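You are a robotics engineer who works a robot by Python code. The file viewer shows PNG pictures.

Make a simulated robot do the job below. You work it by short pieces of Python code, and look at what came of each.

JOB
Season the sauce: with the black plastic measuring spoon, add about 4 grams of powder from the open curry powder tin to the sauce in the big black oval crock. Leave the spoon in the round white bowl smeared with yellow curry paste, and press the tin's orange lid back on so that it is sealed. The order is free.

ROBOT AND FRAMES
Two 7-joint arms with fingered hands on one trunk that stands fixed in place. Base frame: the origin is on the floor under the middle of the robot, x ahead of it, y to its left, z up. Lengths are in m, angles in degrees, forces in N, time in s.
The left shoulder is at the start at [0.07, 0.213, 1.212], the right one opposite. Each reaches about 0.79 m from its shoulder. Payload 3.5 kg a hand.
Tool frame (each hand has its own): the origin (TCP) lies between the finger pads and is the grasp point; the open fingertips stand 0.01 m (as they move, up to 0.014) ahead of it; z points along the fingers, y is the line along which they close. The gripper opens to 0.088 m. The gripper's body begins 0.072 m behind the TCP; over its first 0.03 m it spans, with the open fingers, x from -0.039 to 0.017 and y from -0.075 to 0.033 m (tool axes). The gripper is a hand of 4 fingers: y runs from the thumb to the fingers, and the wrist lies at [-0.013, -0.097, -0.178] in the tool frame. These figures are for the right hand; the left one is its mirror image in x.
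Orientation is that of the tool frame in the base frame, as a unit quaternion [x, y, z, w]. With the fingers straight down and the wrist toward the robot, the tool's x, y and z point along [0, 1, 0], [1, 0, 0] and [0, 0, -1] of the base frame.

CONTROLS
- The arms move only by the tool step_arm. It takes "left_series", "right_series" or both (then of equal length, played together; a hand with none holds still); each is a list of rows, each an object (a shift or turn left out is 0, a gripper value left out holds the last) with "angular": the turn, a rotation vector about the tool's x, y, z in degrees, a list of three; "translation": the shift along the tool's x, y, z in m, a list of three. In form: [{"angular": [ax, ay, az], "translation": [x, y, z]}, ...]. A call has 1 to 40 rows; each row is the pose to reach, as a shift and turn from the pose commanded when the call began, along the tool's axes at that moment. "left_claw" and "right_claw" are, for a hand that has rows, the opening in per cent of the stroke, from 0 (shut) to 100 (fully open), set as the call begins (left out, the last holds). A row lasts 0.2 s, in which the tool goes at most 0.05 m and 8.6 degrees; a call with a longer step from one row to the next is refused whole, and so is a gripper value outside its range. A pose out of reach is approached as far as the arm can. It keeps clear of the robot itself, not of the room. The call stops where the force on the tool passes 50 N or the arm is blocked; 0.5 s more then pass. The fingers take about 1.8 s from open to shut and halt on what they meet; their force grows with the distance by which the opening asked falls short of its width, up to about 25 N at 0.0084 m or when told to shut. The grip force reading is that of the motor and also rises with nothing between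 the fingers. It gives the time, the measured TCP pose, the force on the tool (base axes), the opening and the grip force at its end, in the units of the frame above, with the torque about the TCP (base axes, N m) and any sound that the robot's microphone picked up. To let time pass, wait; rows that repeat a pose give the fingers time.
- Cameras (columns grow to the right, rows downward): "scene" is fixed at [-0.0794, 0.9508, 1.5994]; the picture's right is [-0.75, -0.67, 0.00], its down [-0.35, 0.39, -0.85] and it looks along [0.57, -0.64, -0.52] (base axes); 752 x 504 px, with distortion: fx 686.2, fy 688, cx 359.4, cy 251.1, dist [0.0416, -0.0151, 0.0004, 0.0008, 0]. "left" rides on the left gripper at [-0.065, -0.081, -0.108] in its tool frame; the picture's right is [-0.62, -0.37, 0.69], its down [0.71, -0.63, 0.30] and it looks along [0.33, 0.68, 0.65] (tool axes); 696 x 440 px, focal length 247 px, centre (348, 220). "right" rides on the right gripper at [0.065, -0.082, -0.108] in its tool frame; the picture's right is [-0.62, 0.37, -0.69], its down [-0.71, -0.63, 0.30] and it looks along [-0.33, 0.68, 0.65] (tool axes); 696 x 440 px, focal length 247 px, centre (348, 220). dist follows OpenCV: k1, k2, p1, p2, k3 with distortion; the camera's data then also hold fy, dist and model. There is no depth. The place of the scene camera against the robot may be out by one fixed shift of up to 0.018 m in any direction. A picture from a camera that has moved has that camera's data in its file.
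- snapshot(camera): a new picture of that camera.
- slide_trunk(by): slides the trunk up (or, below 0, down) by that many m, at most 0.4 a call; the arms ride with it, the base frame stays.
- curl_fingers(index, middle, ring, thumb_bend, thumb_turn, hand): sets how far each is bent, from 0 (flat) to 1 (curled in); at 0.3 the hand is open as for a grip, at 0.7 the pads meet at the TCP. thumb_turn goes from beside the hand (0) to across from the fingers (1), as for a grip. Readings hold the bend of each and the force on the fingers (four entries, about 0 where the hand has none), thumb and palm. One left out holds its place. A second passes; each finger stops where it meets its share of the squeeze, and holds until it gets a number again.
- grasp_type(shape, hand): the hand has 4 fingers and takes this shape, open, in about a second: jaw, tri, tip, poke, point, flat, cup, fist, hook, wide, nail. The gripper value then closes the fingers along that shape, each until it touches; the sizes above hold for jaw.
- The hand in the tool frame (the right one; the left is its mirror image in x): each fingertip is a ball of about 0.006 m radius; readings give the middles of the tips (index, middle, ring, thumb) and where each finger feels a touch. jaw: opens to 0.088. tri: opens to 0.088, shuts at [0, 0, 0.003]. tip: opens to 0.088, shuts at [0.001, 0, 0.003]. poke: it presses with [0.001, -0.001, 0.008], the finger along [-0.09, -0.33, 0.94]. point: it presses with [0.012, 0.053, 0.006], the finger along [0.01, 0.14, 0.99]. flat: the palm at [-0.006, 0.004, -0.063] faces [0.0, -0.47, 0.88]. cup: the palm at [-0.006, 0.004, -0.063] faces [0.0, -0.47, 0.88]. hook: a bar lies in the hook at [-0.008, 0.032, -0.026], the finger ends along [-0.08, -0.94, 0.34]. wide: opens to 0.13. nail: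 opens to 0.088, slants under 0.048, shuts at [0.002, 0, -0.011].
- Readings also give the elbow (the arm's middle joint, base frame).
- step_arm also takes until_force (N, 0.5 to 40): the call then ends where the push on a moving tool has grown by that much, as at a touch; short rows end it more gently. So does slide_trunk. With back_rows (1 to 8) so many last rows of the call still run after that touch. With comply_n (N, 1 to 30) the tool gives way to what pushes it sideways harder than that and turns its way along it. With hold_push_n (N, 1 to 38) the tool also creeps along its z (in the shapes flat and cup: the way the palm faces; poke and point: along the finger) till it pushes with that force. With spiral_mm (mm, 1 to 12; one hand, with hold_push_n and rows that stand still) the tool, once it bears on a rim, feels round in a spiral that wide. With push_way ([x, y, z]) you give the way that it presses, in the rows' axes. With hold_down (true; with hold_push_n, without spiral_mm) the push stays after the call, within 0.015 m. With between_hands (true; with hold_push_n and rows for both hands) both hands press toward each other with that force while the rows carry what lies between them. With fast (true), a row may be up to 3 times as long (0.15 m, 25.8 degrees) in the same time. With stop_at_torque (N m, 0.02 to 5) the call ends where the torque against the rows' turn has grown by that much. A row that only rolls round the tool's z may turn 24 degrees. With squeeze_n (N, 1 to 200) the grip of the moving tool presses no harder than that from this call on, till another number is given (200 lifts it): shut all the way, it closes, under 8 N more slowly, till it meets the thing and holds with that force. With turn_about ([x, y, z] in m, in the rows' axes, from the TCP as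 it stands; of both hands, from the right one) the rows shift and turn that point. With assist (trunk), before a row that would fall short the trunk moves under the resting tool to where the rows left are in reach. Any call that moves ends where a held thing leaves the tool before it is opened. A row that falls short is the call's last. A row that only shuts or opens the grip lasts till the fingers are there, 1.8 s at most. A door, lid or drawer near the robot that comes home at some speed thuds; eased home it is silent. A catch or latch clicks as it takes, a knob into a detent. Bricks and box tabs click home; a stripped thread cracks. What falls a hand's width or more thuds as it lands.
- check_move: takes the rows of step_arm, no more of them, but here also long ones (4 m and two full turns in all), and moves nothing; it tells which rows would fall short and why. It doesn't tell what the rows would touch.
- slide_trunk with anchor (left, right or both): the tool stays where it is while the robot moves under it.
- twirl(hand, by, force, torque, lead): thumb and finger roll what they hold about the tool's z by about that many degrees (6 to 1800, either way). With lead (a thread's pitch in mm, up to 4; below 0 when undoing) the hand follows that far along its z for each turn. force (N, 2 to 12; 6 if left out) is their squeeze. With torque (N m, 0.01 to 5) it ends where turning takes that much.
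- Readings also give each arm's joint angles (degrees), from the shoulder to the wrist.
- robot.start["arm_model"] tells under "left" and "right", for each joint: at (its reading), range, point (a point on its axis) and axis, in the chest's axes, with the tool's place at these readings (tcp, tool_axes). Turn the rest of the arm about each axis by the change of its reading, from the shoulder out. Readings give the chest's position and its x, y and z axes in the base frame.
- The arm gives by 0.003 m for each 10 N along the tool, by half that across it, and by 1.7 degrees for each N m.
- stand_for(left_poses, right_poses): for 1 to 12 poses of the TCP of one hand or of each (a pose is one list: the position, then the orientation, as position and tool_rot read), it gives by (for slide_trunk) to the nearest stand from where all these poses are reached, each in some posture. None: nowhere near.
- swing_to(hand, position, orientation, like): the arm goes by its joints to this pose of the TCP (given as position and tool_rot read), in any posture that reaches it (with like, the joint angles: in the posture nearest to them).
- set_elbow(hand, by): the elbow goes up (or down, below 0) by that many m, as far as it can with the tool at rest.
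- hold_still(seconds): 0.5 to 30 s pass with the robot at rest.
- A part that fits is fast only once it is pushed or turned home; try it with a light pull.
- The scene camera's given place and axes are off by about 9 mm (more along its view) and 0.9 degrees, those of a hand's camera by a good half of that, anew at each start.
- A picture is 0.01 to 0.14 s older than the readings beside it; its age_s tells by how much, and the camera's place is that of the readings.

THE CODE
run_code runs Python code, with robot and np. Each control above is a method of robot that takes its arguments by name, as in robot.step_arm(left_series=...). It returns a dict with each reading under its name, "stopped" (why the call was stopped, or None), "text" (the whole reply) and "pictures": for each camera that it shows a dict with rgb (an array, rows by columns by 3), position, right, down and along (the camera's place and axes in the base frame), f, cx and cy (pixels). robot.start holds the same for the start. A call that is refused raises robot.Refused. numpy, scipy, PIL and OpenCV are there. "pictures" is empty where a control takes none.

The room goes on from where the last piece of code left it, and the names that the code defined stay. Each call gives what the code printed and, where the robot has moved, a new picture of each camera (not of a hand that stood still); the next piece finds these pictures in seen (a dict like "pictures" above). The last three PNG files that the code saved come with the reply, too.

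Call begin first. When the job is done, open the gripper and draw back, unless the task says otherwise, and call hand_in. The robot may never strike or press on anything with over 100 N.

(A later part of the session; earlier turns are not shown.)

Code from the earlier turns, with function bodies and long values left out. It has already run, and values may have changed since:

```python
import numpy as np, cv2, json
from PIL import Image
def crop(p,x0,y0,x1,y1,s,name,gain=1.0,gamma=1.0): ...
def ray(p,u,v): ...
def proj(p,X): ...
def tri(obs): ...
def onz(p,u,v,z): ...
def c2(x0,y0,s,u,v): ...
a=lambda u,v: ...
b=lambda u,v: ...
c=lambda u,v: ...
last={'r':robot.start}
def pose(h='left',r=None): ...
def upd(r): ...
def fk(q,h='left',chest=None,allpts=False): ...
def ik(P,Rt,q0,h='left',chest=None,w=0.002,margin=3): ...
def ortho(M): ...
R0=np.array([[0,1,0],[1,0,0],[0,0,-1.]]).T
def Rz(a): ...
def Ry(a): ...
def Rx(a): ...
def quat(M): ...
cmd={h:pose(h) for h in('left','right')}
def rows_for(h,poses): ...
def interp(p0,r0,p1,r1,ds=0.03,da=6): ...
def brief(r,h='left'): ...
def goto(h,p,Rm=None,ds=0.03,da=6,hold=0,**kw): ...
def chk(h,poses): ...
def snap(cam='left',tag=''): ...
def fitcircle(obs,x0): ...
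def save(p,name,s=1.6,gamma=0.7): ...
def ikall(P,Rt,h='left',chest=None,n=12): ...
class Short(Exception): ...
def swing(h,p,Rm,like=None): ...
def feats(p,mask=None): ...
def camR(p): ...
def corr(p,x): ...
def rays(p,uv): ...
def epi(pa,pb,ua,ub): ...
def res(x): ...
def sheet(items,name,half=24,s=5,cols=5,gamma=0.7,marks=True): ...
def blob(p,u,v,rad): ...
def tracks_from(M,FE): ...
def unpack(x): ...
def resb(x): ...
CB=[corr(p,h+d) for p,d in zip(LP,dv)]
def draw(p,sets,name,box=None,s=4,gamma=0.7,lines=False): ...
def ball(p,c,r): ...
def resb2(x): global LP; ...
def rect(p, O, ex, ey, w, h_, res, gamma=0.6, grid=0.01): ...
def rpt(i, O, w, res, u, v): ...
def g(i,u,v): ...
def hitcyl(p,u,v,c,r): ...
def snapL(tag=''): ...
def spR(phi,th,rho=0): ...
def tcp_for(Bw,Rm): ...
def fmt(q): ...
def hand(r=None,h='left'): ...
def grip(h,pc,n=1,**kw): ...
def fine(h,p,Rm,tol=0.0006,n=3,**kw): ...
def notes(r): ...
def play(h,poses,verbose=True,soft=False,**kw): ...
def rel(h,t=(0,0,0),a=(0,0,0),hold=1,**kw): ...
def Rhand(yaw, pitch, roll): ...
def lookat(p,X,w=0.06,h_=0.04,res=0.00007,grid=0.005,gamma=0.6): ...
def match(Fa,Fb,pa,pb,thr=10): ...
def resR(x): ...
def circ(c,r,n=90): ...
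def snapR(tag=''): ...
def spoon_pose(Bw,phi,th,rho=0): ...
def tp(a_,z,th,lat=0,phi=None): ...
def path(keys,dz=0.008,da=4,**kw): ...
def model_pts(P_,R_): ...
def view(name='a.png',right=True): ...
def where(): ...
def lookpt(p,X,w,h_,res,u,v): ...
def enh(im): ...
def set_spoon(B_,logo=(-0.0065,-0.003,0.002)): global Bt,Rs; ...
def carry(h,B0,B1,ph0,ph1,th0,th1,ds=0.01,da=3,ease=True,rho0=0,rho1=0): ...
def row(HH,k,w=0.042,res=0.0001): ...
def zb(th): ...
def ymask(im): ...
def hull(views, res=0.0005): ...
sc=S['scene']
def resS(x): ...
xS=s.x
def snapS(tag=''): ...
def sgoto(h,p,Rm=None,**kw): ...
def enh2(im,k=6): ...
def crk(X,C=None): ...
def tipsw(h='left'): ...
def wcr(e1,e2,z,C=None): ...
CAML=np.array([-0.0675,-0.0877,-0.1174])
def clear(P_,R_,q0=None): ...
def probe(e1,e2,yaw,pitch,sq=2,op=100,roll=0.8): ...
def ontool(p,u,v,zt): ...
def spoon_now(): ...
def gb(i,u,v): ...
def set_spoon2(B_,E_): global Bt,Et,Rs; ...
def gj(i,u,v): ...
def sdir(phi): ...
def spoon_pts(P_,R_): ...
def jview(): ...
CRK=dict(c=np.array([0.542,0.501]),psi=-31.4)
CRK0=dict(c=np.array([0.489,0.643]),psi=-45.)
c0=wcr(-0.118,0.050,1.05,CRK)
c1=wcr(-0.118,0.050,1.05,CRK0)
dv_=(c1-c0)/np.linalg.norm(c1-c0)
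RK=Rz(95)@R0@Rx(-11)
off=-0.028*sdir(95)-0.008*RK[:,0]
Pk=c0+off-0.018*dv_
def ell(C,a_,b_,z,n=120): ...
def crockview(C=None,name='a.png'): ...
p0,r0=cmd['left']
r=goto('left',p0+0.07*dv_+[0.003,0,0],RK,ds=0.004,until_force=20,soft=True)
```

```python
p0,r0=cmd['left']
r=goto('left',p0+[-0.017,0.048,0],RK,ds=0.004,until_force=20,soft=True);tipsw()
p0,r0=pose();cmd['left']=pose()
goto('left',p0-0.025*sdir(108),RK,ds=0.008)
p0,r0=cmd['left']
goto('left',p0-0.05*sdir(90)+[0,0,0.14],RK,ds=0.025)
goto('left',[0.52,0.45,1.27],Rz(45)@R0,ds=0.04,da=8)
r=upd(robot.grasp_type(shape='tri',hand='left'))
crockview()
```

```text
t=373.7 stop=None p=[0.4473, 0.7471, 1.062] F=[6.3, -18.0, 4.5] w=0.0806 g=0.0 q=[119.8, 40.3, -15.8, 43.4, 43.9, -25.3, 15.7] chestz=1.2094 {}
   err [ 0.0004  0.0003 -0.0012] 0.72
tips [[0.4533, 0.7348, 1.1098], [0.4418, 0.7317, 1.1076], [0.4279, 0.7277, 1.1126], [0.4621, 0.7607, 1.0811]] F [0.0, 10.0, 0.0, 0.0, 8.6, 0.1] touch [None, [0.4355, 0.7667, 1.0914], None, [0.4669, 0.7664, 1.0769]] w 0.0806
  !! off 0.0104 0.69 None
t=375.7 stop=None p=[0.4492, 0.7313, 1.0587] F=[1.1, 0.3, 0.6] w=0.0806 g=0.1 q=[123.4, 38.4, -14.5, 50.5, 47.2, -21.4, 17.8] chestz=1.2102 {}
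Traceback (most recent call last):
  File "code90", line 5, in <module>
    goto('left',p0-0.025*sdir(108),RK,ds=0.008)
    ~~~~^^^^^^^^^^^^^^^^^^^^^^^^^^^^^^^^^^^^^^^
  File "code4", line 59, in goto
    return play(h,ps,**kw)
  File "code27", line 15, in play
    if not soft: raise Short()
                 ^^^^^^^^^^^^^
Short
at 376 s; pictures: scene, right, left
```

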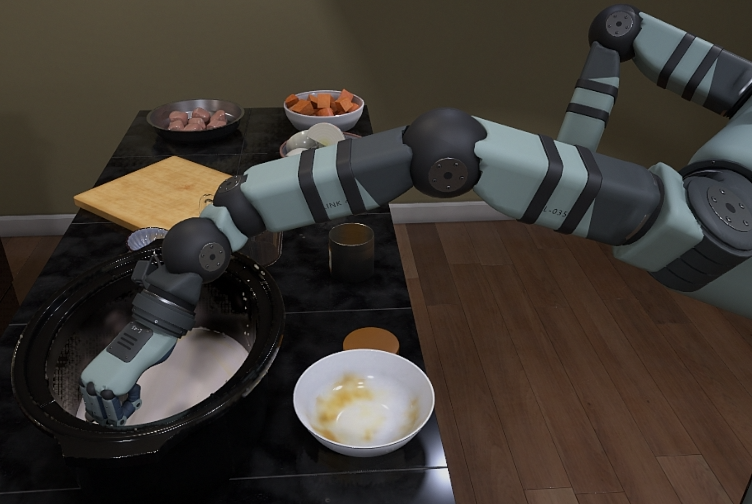

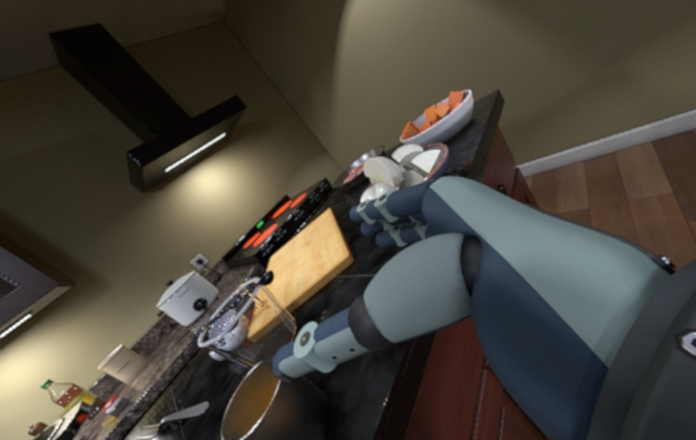

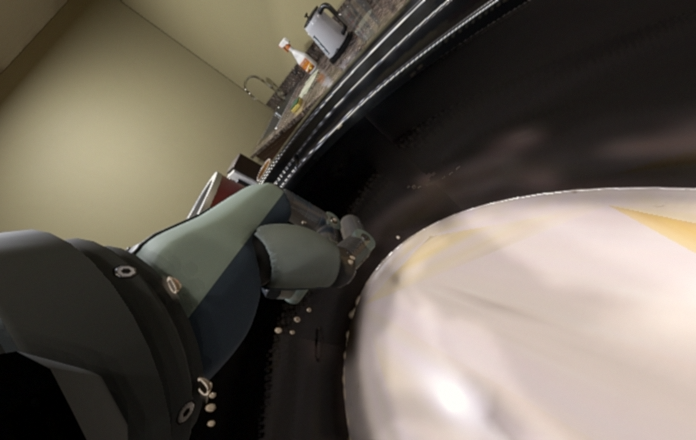

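```python
p0,r0=cmd['left']
goto('left',p0-0.012*sdir(108)+[0,0,0.02],RK,ds=0.012,verbose=False)
goto('left',p0-0.06*sdir(90)+[0,0,0.15],RK,ds=0.025)
goto('left',[0.56,0.50,1.25],Rz(55)@R0,ds=0.04,da=8)
r=upd(robot.grasp_type(shape='tri',hand='left'))
crockview()
sgoto('left',[0.64,0.50,1.22],Rz(60)@R0@Rx(-15),hold=2);f1=snapL()
Image.fromarray(np.hstack([rect(k,[0.68,0.55,0.983],[1,0,0],[0,1,0],0.26,0.26,0.0004,grid=0.01) for k in (CB[4],f1)])).save('b.png')
```

```text
t=378.4 stop=None p=[0.4499, 0.6715, 1.2073] F=[0.9, 0.6, 0.3] w=0.0806 g=0.2 q=[141.1, 26.1, -20.1, 56.1, 58.6, -30.8, 9.3] chestz=1.2102 {}
   err [ 0.0007  0.0002 -0.0014] 0.6
t=380.2 stop=None p=[0.5609, 0.4989, 1.2498] F=[-0.5, -0.2, -0.4] w=0.0806 g=0.0 q=[149.1, 17.0, -7.2, 62.0, 45.1, -41.4, -6.1] chestz=1.2098 {}
   err [ 0.0009 -0.0011 -0.0002] 0.5
t=383.1 stop=None p=[0.6403, 0.5, 1.2197] F=[-1.1, -0.5, 0.3] w=0.0809 g=0.1 q=[133.8, 11.6, -5.7, 52.2, 45.2, -28.6, 5.4] chestz=1.2098 {}
   err [ 0.0003  0.     -0.0003] 0.26
at 383 s; pictures: scene, left, a.png, b.png
```

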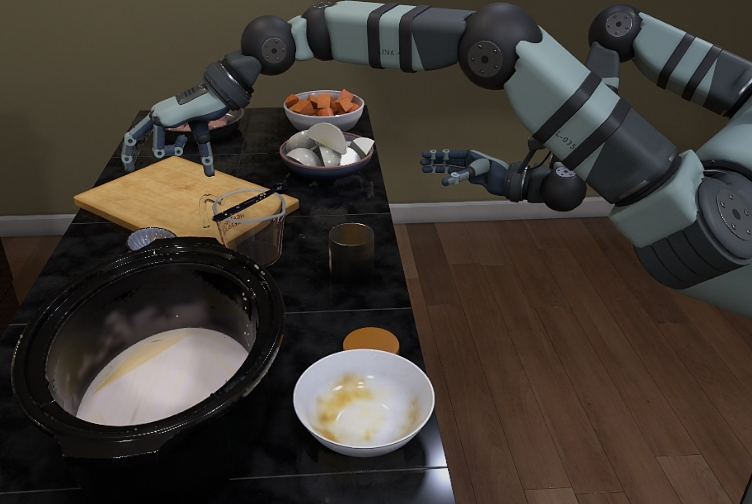

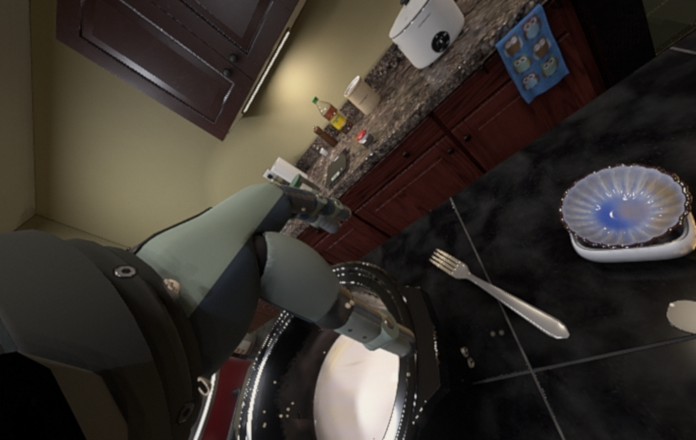

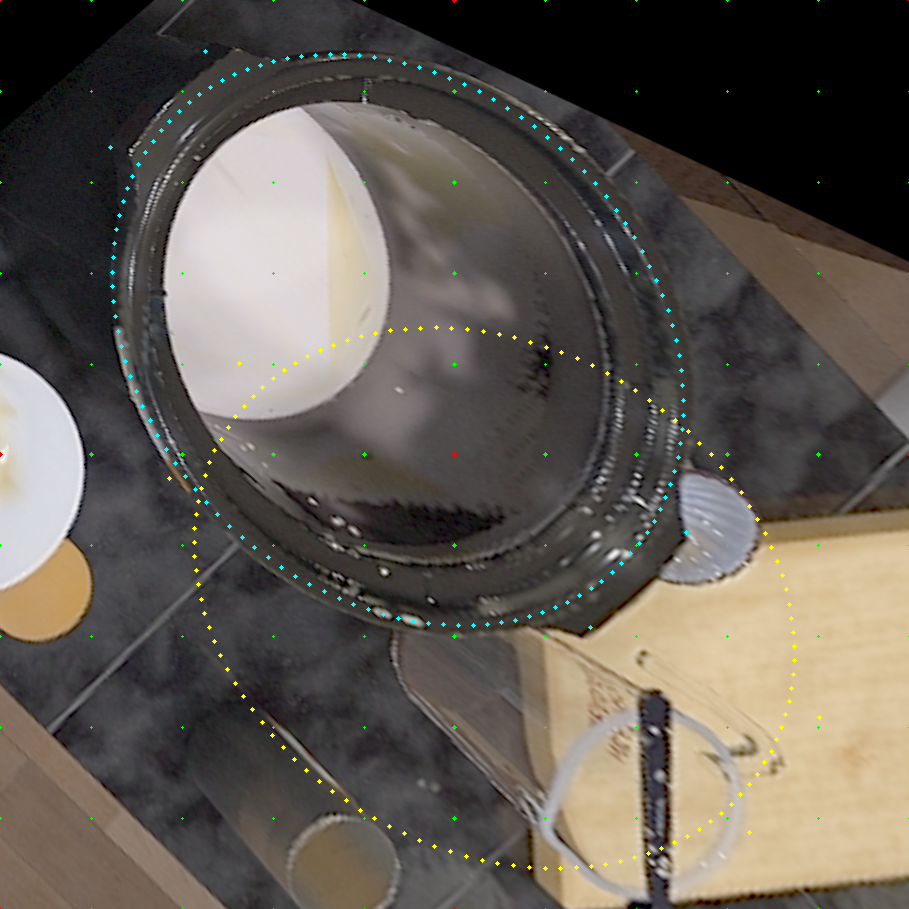

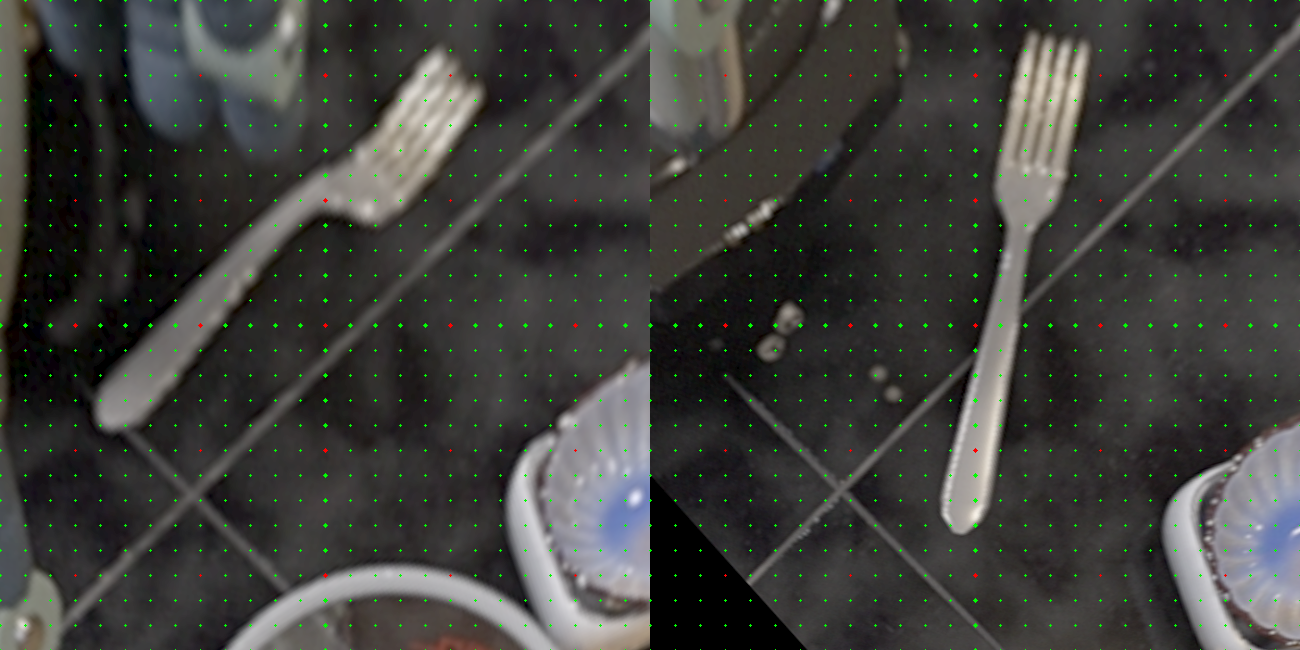

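```python
print('puddle',onz(f1,685,315,0.979),onz(f1,668,315,0.979),onz(f1,685,300,0.979),onz(f1,685,332,0.979))
r=upd(robot.grasp_type(shape='point',hand='left'));hand()
CRK=dict(c=np.array([0.491,0.642]),psi=-46.5)
FT=np.array(r['left_fingertips'][0])
RP_=Rz(62)@R0@Rx(6)
def tip_pose(X,Rm=None): Rm=RP_ if Rm is None else Rm; return np.array(X)-Rm@FT,Rm
for X in([0.677,0.479,0.987],[0.61,0.512,0.987]):
    P,_=tip_pose(X);clear(P,RP_);print(P+RP_@CAML,P+RP_@np.array([0.013,-0.097,-0.178]))
chk('left',[tip_pose([0.66,0.46,1.17]),tip_pose([0.677,0.479,1.05]),tip_pose([0.677,0.479,0.987]),tip_pose([0.61,0.512,0.987])])
```

```text
puddle [0.7258 0.4069 0.979 ] [0.722  0.4148 0.979 ] [0.738 0.409 0.979] [0.7124 0.4047 0.979 ]
{'width': 0.0001, 'grasp_force': 0.0, 'shape': 'point', 'bend': [0.28, 0.97, 0.96, 0.97, 0.57], 'finger forces': [0.1, 0.0, 0.0, 0.0, 0.0, 0.0], 'fingertips': [[-0.0112, 0.054, -0.0001], [0.0074, -0.0072, -0.0438], [0.0217, -0.0092, -0.0473], [-0.016, 0.0293, -0.0224]]}
q [112, 16, 5, 48, 40, -32, 17] 0.0 cam [ 0.3405 -0.0814] 1.118 wrist [ 0.2651 -0.1097] 1.18 j6 [ 0.2654 -0.1096] 1.179 j5 [ 0.2751 -0.1728] 1.213 elb [0.347  0.2904 1.288 ]
[0.6663 0.339  1.1185] [0.5939 0.3742 1.1797]
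q [126, 25, 3, 74, 38, -18, 17] 0.0 cam [ 0.2704 -0.1073] 1.118 wrist [ 0.195  -0.1356] 1.18 j6 [ 0.1954 -0.1355] 1.179 j5 [ 0.2062 -0.1885] 1.228 elb [0.3069 0.3349 1.3429]
[0.5993 0.372  1.1185] [0.5269 0.4072 1.1797]
every row is in reach
left fingertips at the last pose, as now bent (base frame): [[0.612, 0.512, 0.985], [0.568, 0.472, 1.035], [0.556, 0.476, 1.039], [0.605, 0.49, 1.011]]
at 387 s; pictures: scene, left
```

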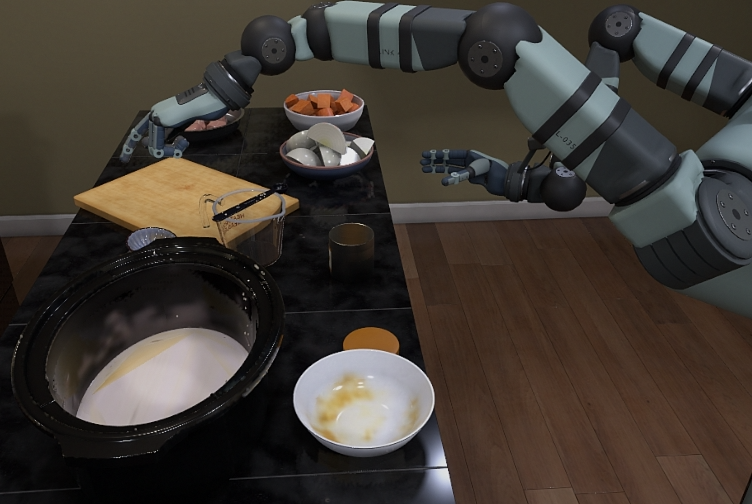

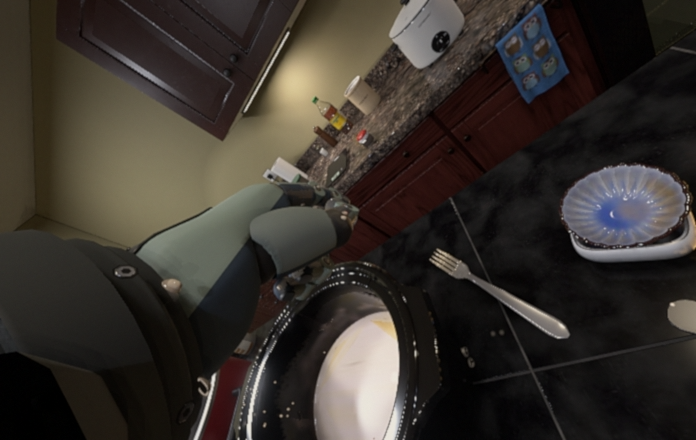

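```python
print(proj(f1,[0.71,0.402,1.081]))
FT=np.array([-0.012,0.053,0.001])
goto('left',*tip_pose([0.672,0.475,1.15]),ds=0.03,da=6)
goto('left',*tip_pose([0.676,0.478,1.02]),ds=0.02,hold=1)
f2=snapL();tipsw()
Image.fromarray(np.hstack([rect(f2,[0.68,0.50,0.983],[1,0,0],[0,1,0],0.12,0.12,0.0002,grid=0.01),rect(f1,[0.68,0.50,0.983],[1,0,0],[0,1,0],0.12,0.12,0.0002,grid=0.01)])).save('a.png')
```

```text
[[667.4929 293.271 ]]
t=388.7 stop=None p=[0.6377, 0.4348, 1.1561] F=[-0.7, -0.4, -0.2] w=0.0001 g=0.0 q=[124.9, 10.2, -4.1, 41.5, 45.6, -51.9, 7.1] chestz=1.2089 {}
   err [ 0.001   0.0006 -0.0004] 0.48
t=390.7 stop=None p=[0.6416, 0.4404, 1.0247] F=[0.1, 0.1, 0.1] w=0.0001 g=0.1 q=[116.3, 15.7, 4.8, 50.5, 41.7, -33.2, 14.6] chestz=1.2089 {}
   err [ 0.0009  0.0032 -0.0018] 0.48
tips [[0.6765, 0.4802, 1.0193], [0.6337, 0.4432, 1.0725], [0.6215, 0.4484, 1.0781], [0.6683, 0.4581, 1.0435]] F [0.0, 0.0, 0.0, 0.0, 0.1, 0.0] touch [] w 0.0001
at 391 s; pictures: scene, left, a.png
```

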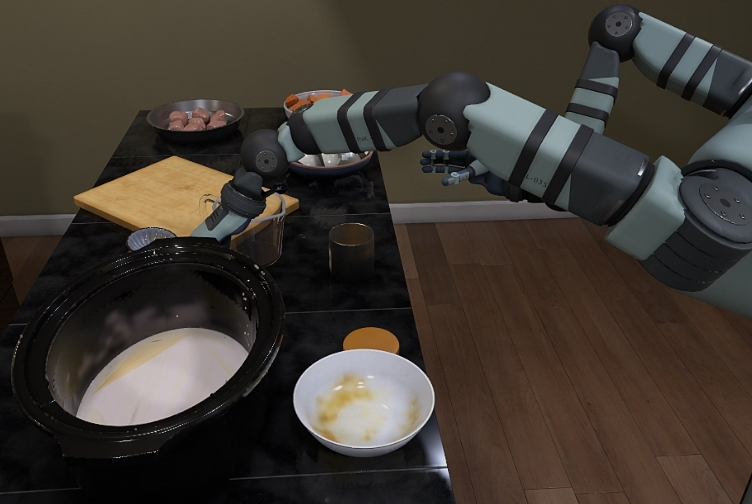

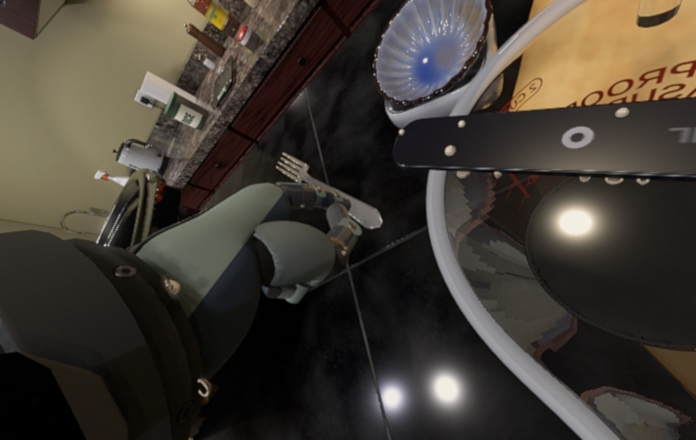

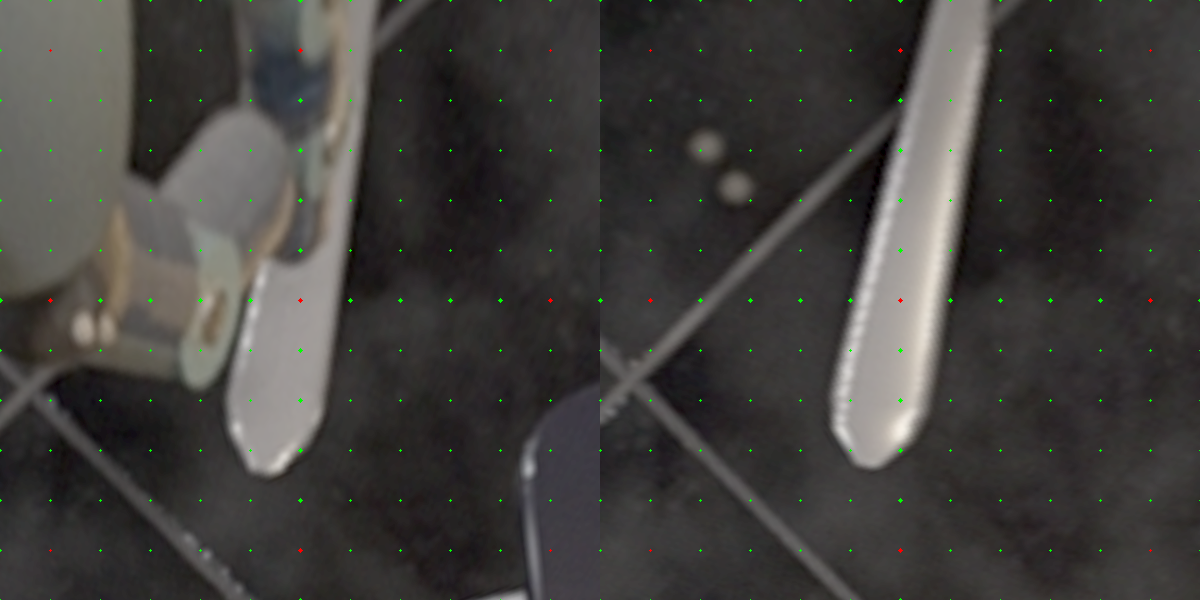

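```python
p0,r0=cmd['left']
r=goto('left',p0+[-0.001,-0.001,-0.037],r0,ds=0.004,until_force=2.5,soft=True);tipsw()
P_,R_=pose();cmd['left']=(P_,r0)
t0_=P_+R_@FT;Hh=np.array([0.703,0.616,t0_[2]]);rad=np.linalg.norm(t0_-Hh);a0=np.degrees(np.arctan2(*(Hh-t0_)[1::-1]));print(t0_,rad,a0)
ps=[(P_+(Hh-rad*sdir(a_)-t0_),r0) for a_ in np.linspace(a0,47,20)]
r=play('left',ps,hold_push_n=2,soft=True);tipsw()
f3=snapL();Image.fromarray(rect(f3,[0.68,0.55,0.983],[1,0,0],[0,1,0],0.26,0.26,0.0004,grid=0.01)).save('a.png')
```

```text
NOTE ["stopped in row 10 (left hand): the force on the tool changed by as much as was asked; the commanded pose now lies on the row's line, as far along as the tool got"]
  !! off 0.0047 0.58 stopped in row 10 (left hand): the force on the tool changed by as much as was asked; the commanded pose now lies on the row's line, as far along as the tool got
t=393.3 stop=stopped in row 10 (left hand): the force on the tool changed by as much as was asked; the commanded pose now lies on the row's line, as far along as the tool got p=[0.6417, 0.438, 0.9934] F=[-0.2, 0.4, 1.1] w=0.0001 g=0.0 q=[113.1, 16.2, 5.9, 50.7, 40.4, -30.1, 16.4] chestz=1.2089 {}
tips [[0.6769, 0.4792, 0.9892], [0.6338, 0.4407, 1.0412], [0.6216, 0.4459, 1.0469], [0.6684, 0.4556, 1.0122]] F [1.1, 0.0, 0.0, 0.0, 0.0, 0.0] touch [[0.6767, 0.4816, 0.9843], None, None, None] w 0.0001
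[0.6771 0.4788 0.9874] 0.13959089348620599 79.2891632104581
  !! off 0.0044 0.75 None
t=397.8 stop=None p=[0.5722, 0.473, 0.989] F=[1.5, -2.2, 1.8] w=0.0807 g=0.0 q=[126.6, 26.4, 4.6, 75.5, 39.6, -15.2, 16.2] chestz=1.2089 {}
tips [[0.6069, 0.5141, 0.984], [0.5642, 0.4757, 1.0368], [0.552, 0.4809, 1.0424], [0.5989, 0.4905, 1.0079]] F [2.5, 0.0, 1.7, 0.1, 0.0, 0.0] touch [[0.6088, 0.5156, 0.98], None, [0.5619, 0.5162, 1.0553], None] w 0.0807
at 398 s; pictures: scene, left, a.png
```

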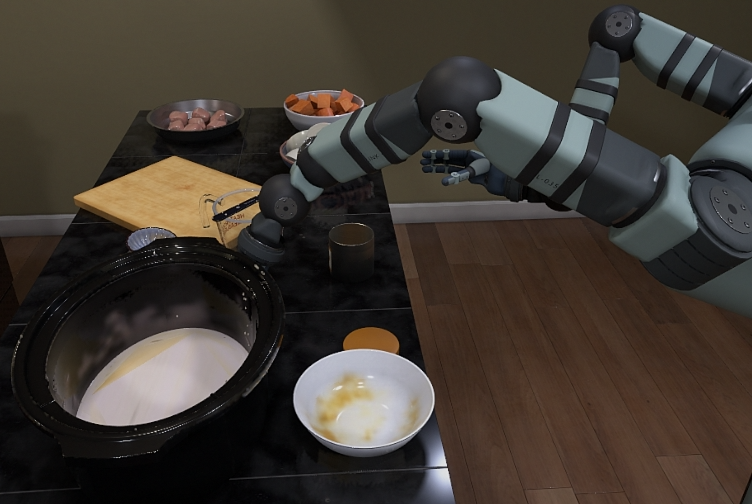

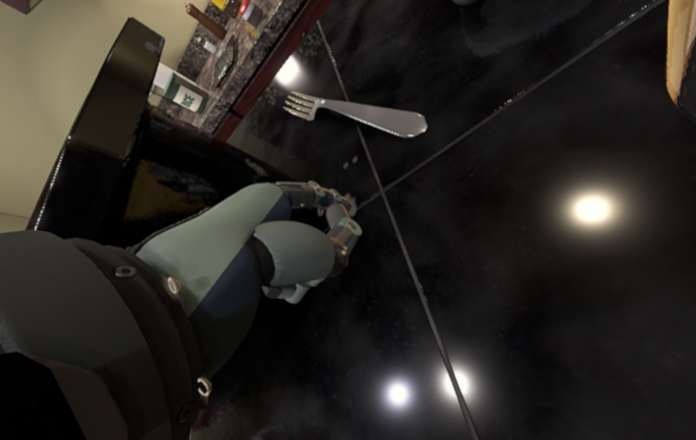

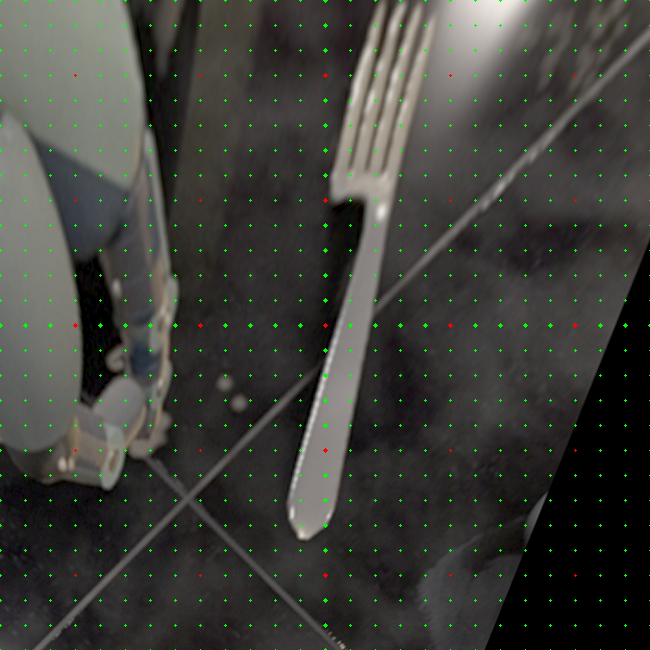

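```python
import inspect
print(pose('left'), cmd['left'])
```

```text
(array([0.5722, 0.473 , 0.989 ]), array([[-0.8817,  0.47  , -0.0412],
       [ 0.4718,  0.8779, -0.0823],
       [-0.0025, -0.0921, -0.9958]])) (array([0.5722, 0.473 , 0.989 ]), array([[-0.8817,  0.47  , -0.0412],
       [ 0.4718,  0.8779, -0.0823],
       [-0.0025, -0.0921, -0.9958]]))
at 398 s; pictures: none, as the robot has not moved
```

```python
print(FT, RP_)
P,R=pose('left'); cmd['left']=(P,R)
tip=P+R@FT; print(tip)
p1,_=tip_pose([tip[0]+0.003,tip[1]-0.003,0.997])
r=goto('left',p1,RP_,ds=0.005,until_force=6,soft=True)
print(r['text'][-900:])
s=snapS(); l=snapL()
save(l,'b.png',1.6)
Image.fromarray(rect(s,[0.62,0.5,0.98],[1,0,0],[0,1,0],0.4,0.4,0.0005,grid=0.05)).save('a.png')
```

```text
[-0.012  0.053  0.001] [[-0.8829  0.4669 -0.0491]
 [ 0.4695  0.8781 -0.0923]
 [ 0.     -0.1045 -0.9945]]
[0.6076 0.5138 0.9832]
t=399.7 stop=None p=[0.5763, 0.4695, 1.0028] F=[0.0, -0.2, 0.3] w=0.0807 g=0.0 q=[127.5, 25.5, 4.7, 73.8, 40.7, -18.9, 15.5] chestz=1.2089 {}
   err [ 0.0009 -0.0005 -0.0007] 0.66
, -0.053], [-0.0153, 0.0262, -0.0214]]
left_joint angles: [127.5, 25.5, 4.7, 73.8, 40.7, -18.9, 15.5]
left_elbow: [0.3002, 0.3382, 1.3502]
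right_position: [0.5003, 0.0962, 1.1225]
right_tool_rot: [0.628, 0.325, 0.627, -0.326]
right_force: [0.4, -0.3, -0.8]
right_moment: [0.02, -0.03, 0.01]
right_width: 0.0879
right_grasp_force: 0.1
right_shape: jaw
right_bend: [0.3, 0.3, 0.3, 0.3, 0.97]
right_finger forces: [0.1, 0.0, 0.1, 0.1, 0.0, 0.1]
right_fingertips: [[0.0054, 0.0499, 0.0023], [-0.0087, 0.0495, 0.0029], [-0.0229, 0.0495, 0.0003], [-0.0004, -0.0504, 0.0003]]
right_joint angles: [113.9, -1.6, 37.5, 118.9, -47.7, 90.8, 9.2]
right_elbow: [0.3497, -0.1862, 1.3083]
left joints allow a turn about the tool's z of: [110.0, -50.0]
trunk travel left (down, up): [-0.773, 0.067]
chest position: [0.0045, 0.0024, 1.2089]
chest axes: [[1.0, 0.0, -0.0036], [0.0, 1.0, -0.0014], [0.0036, 0.0014, 1.0]]
at 400 s; pictures: scene, left, b.png, a.png
```

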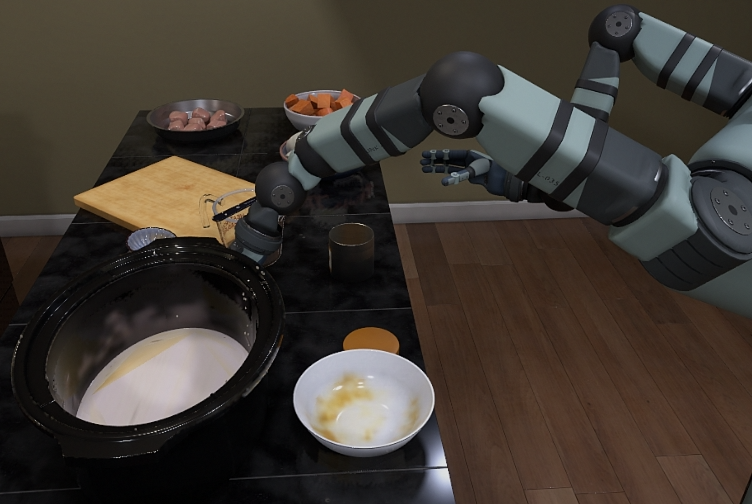

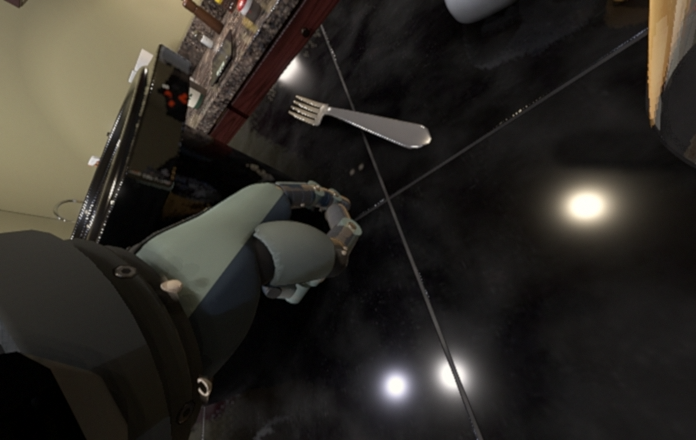

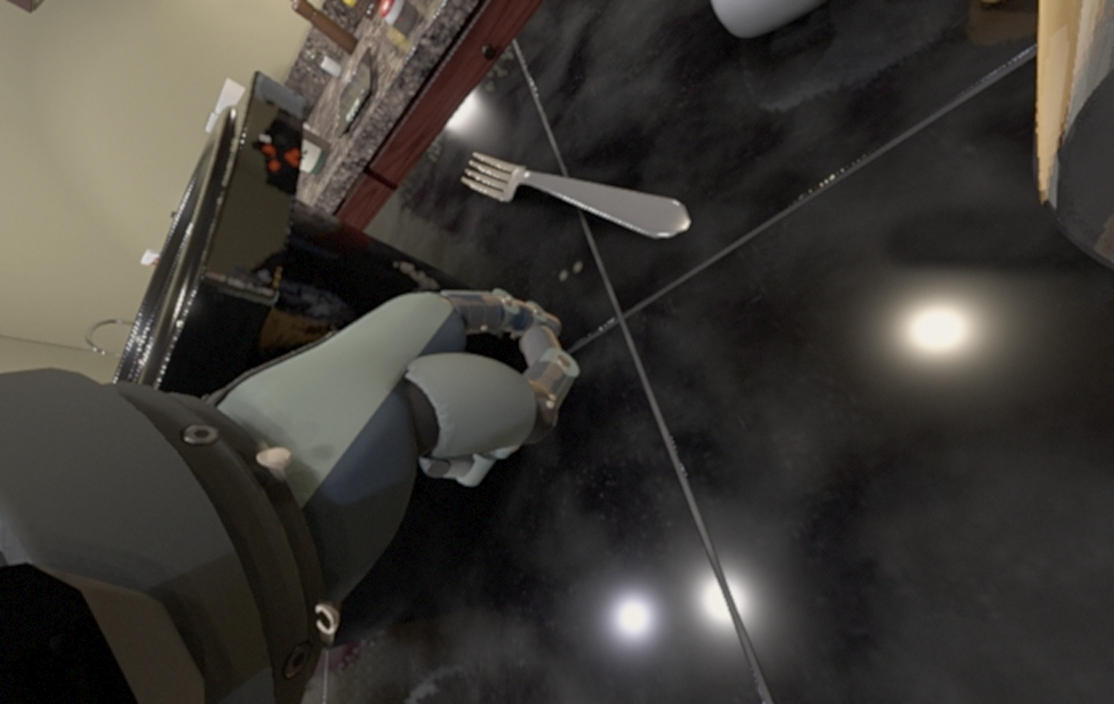

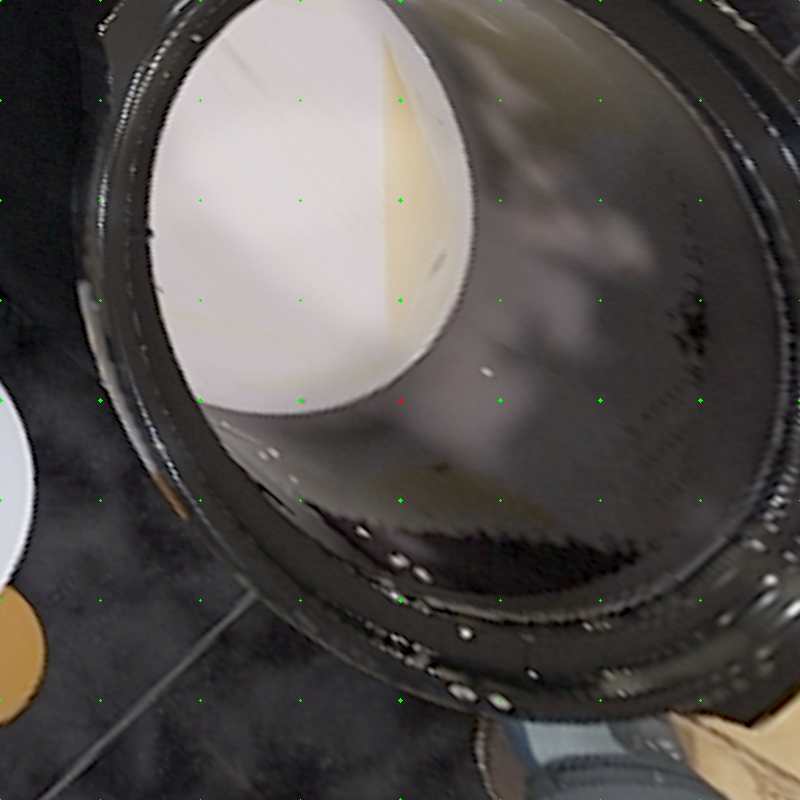

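```python
Image.fromarray(rect(l,[0.70,0.55,0.983],[1,0,0],[0,1,0],0.36,0.36,0.0004,grid=0.01)).save('a.png')
sh=np.array([0.07+0.0045,0.213,1.2089+0.003])
for X in ([0.70,0.495,0.987],[0.71,0.49,1.0],[0.66,0.50,0.987],[0.64,0.51,0.987]):
    p,Rm=tip_pose(X); w=p+Rm@np.array([0.013,-0.097,-0.178]); print(X,p,w,np.linalg.norm(w-sh), p+Rm@np.array([-0.0675,-0.088,-0.117]))
print(chk('left',[tip_pose([0.63,0.50,1.005]),tip_pose([0.705,0.49,1.005]),tip_pose([0.705,0.49,0.987])]))
print(last['r']['left_fingertips'])
```

```text
[0.7, 0.495, 0.987] [0.6647 0.4542 0.9935] [0.6167 0.3915 1.1807] 0.5716681693539506 [0.689  0.356  1.1191]
[0.71, 0.49, 1.0] [0.6747 0.4492 1.0065] [0.6267 0.3865 1.1937] 0.5790901173353524 [0.699  0.351  1.1321]
[0.66, 0.5, 0.987] [0.6247 0.4592 0.9935] [0.5767 0.3965 1.1807] 0.5355752675471348 [0.649  0.361  1.1191]
[0.64, 0.51, 0.987] [0.6047 0.4692 0.9935] [0.5567 0.4065 1.1807] 0.5205042389239595 [0.629  0.371  1.1191]
every row is in reach
left fingertips at the last pose, as now bent (base frame): [[0.704, 0.491, 0.988], [0.663, 0.453, 1.042], [0.65, 0.458, 1.047], [0.696, 0.468, 1.013]]
{'stopped': None, 'text': 'every row is in reach\nleft fingertips at the last pose, as now bent (base frame): [[0.704, 0.491, 0.988], [0.663, 0.453, 1.042], [0.65, 0.458, 1.047], [0.696, 0.468, 1.013]]', 'every row is in reach': '', 'left fingertips at the last pose, as now bent (base frame)': [[0.704, 0.491, 0.988], [0.663, 0.453, 1.042], [0.65, 0.458, 1.047], [0.696, 0.468, 1.013]], 'pictures': {}}
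[[-0.0112, 0.0529, 0.0004], [0.0082, -0.0058, -0.0475], [0.0214, -0.0075, -0.053], [-0.0153, 0.0262, -0.0214]]
at 400 s; pictures: scene, a.png
```

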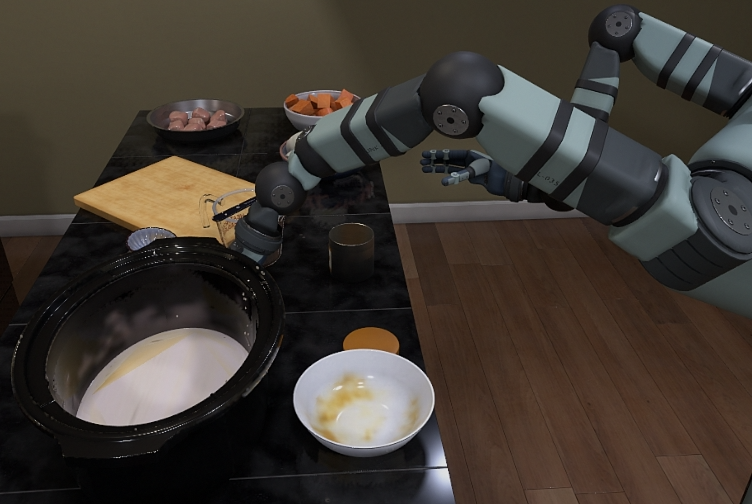

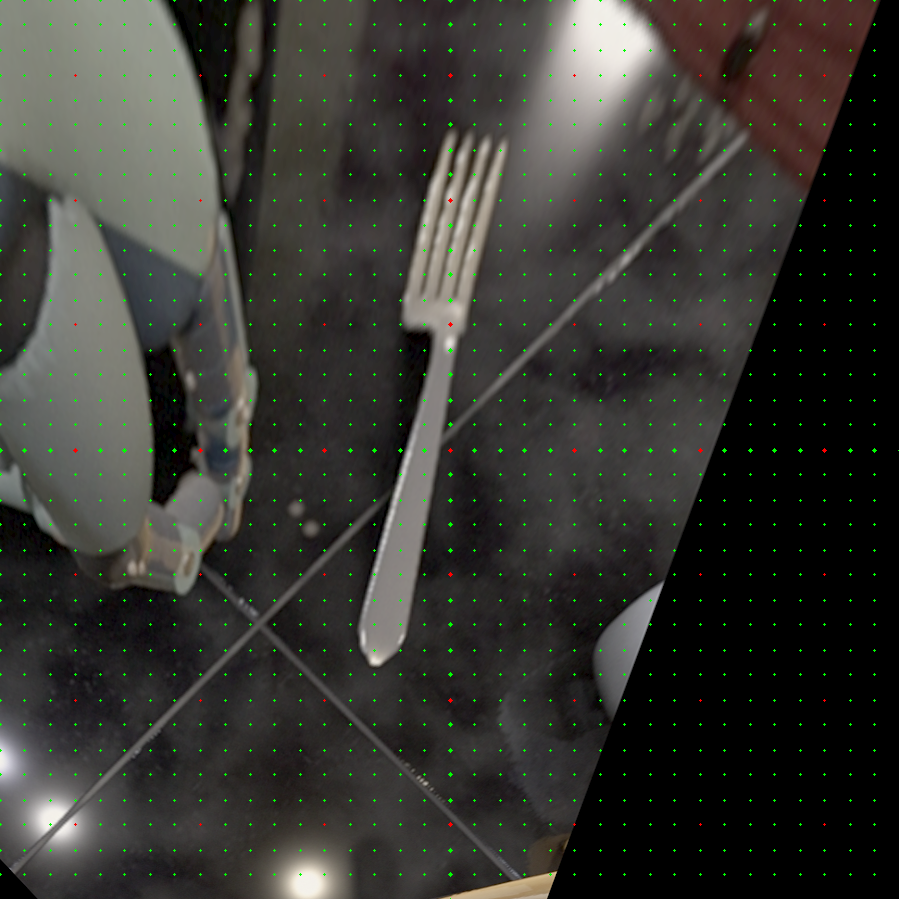

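```python
r=goto('left',tip_pose([0.63,0.50,1.008])[0],RP_,ds=0.01,until_force=5)
r=goto('left',tip_pose([0.698,0.487,1.008])[0],RP_,ds=0.01,until_force=4,hold=1)
l=snapL(); s=snapS()
print(tipsw())
Image.fromarray(rect(l,[0.70,0.50,0.983],[1,0,0],[0,1,0],0.3,0.3,0.0004,grid=0.01)).save('a.png')
crop(s,150,120,350,300,5,'b.png',gamma=0.6)
```

```text
t=401.2 stop=None p=[0.5955, 0.4586, 1.0149] F=[-1.2, -0.8, -0.7] w=0.0807 g=0.1 q=[125.1, 22.4, 5.3, 67.8, 41.4, -23.5, 15.3] chestz=1.2089 {}
   err [ 0.0008 -0.0006  0.0004] 0.68
t=405.1 stop=None p=[0.6634, 0.4463, 1.0146] F=[0.3, 0.7, 0.0] w=0.0807 g=0.1 q=[106.2, 13.4, -0.5, 32.8, 37.5, -44.8, 15.4] chestz=1.2089 {}
   err [0.0007 0.0001 0.0001] 0.72
tips [[0.6977, 0.4876, 1.0081], [0.6559, 0.4499, 1.0624], [0.6437, 0.455, 1.0681], [0.6901, 0.4645, 1.0329]] F [0.1, 0.0, 0.0, 0.1, 0.0, 0.1] touch [] w 0.0807
None
at 405 s; pictures: scene, left, a.png, b.png
```

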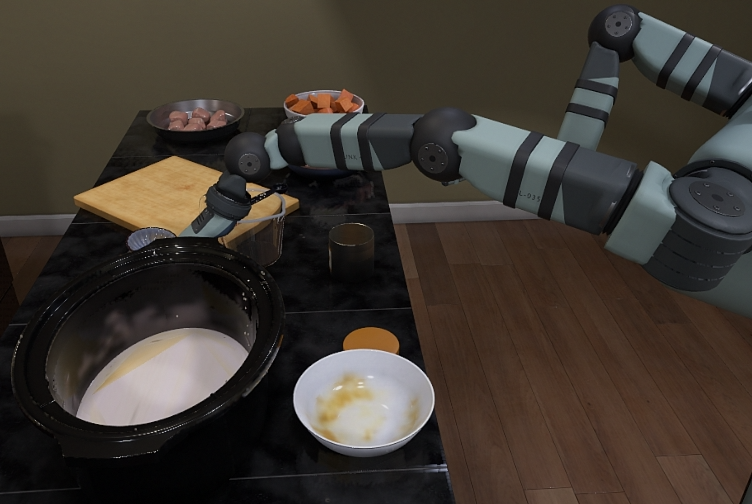

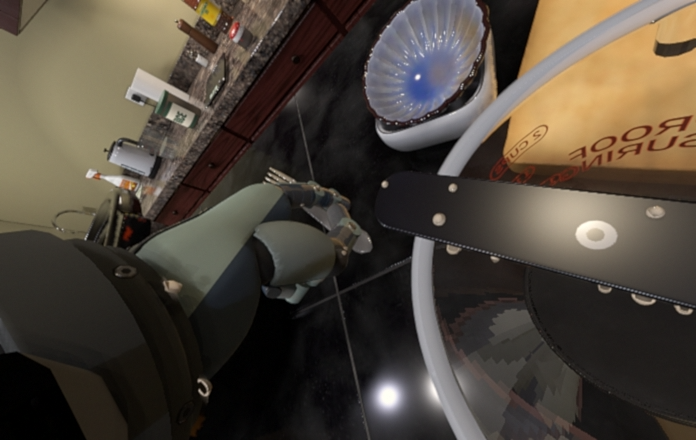

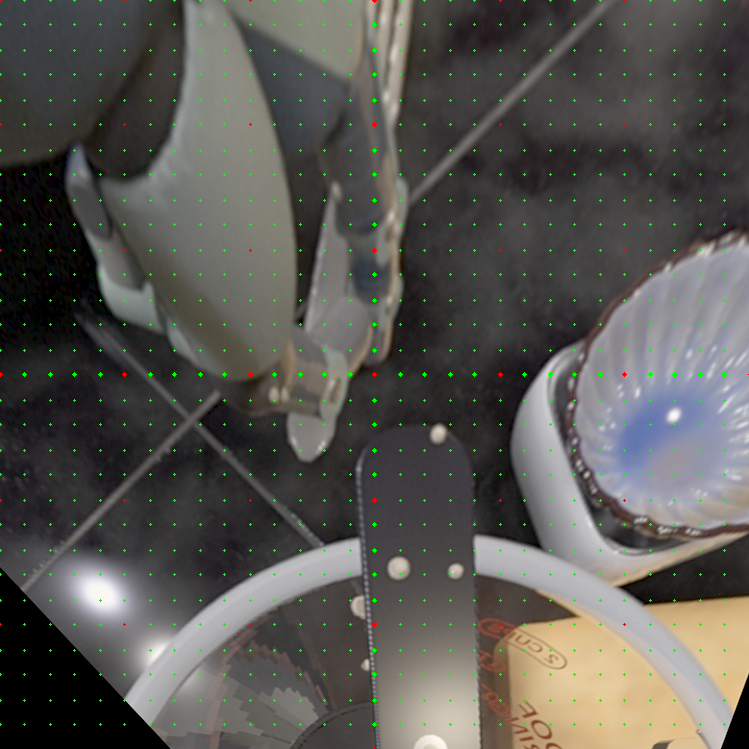

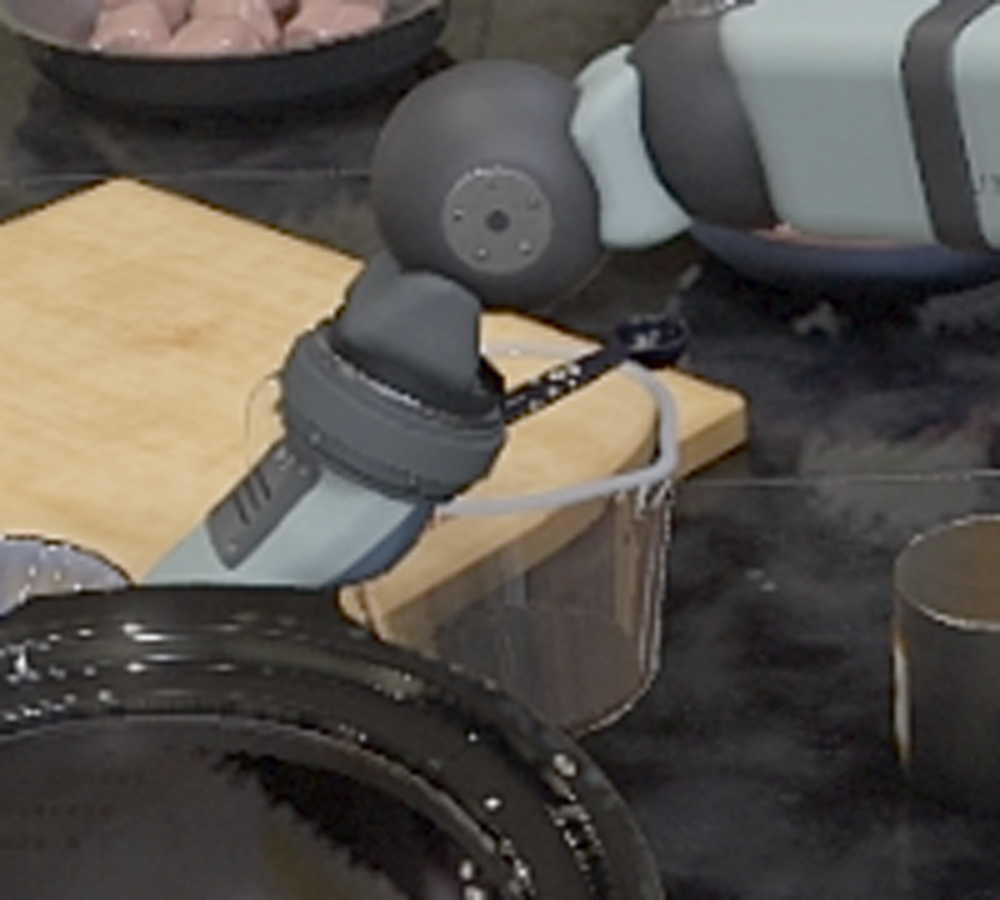

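```python
LSP1=l
r=goto('left',tip_pose([0.698,0.487,0.9855])[0],RP_,ds=0.004,until_force=2.5,hold=1)
tipsw()
l2=snapL(); LSP2=l2
r=goto('left',tip_pose([0.675,0.492,0.9855])[0],RP_,ds=0.004,until_force=3,hold=1)
tipsw()
l=snapL()
Image.fromarray(np.hstack([rect(x,[0.68,0.56,0.983],[1,0,0],[0,1,0],0.24,0.3,0.0004,grid=0.01) for x in (l2,l)])).save('a.png')
```

```text
t=406.7 stop=None p=[0.6629, 0.4465, 0.9927] F=[-0.7, -0.3, -0.1] w=0.0807 g=0.1 q=[104.5, 14.0, 1.0, 33.9, 37.0, -41.8, 16.4] chestz=1.2089 {}
   err [0.0002 0.0003 0.0007] 0.75
tips [[0.6971, 0.4879, 0.9862], [0.6555, 0.45, 1.0406], [0.6433, 0.4552, 1.0462], [0.6897, 0.4647, 1.0109]] F [0.0, 0.1, 0.0, 0.1, 0.0, 0.0] touch [] w 0.0807
t=409.0 stop=None p=[0.6391, 0.4518, 0.9928] F=[-0.4, 0.1, -0.2] w=0.0807 g=0.1 q=[112.0, 17.4, 4.7, 48.1, 39.2, -32.6, 15.4] chestz=1.2089 {}
   err [-0.0006  0.0006  0.0008] 0.75
tips [[0.6733, 0.4932, 0.9863], [0.6317, 0.4553, 1.0407], [0.6195, 0.4605, 1.0463], [0.6659, 0.47, 1.011]] F [0.1, 0.1, 0.1, 0.0, 0.0, 0.1] touch [] w 0.0807
at 409 s; pictures: scene, left, a.png
```

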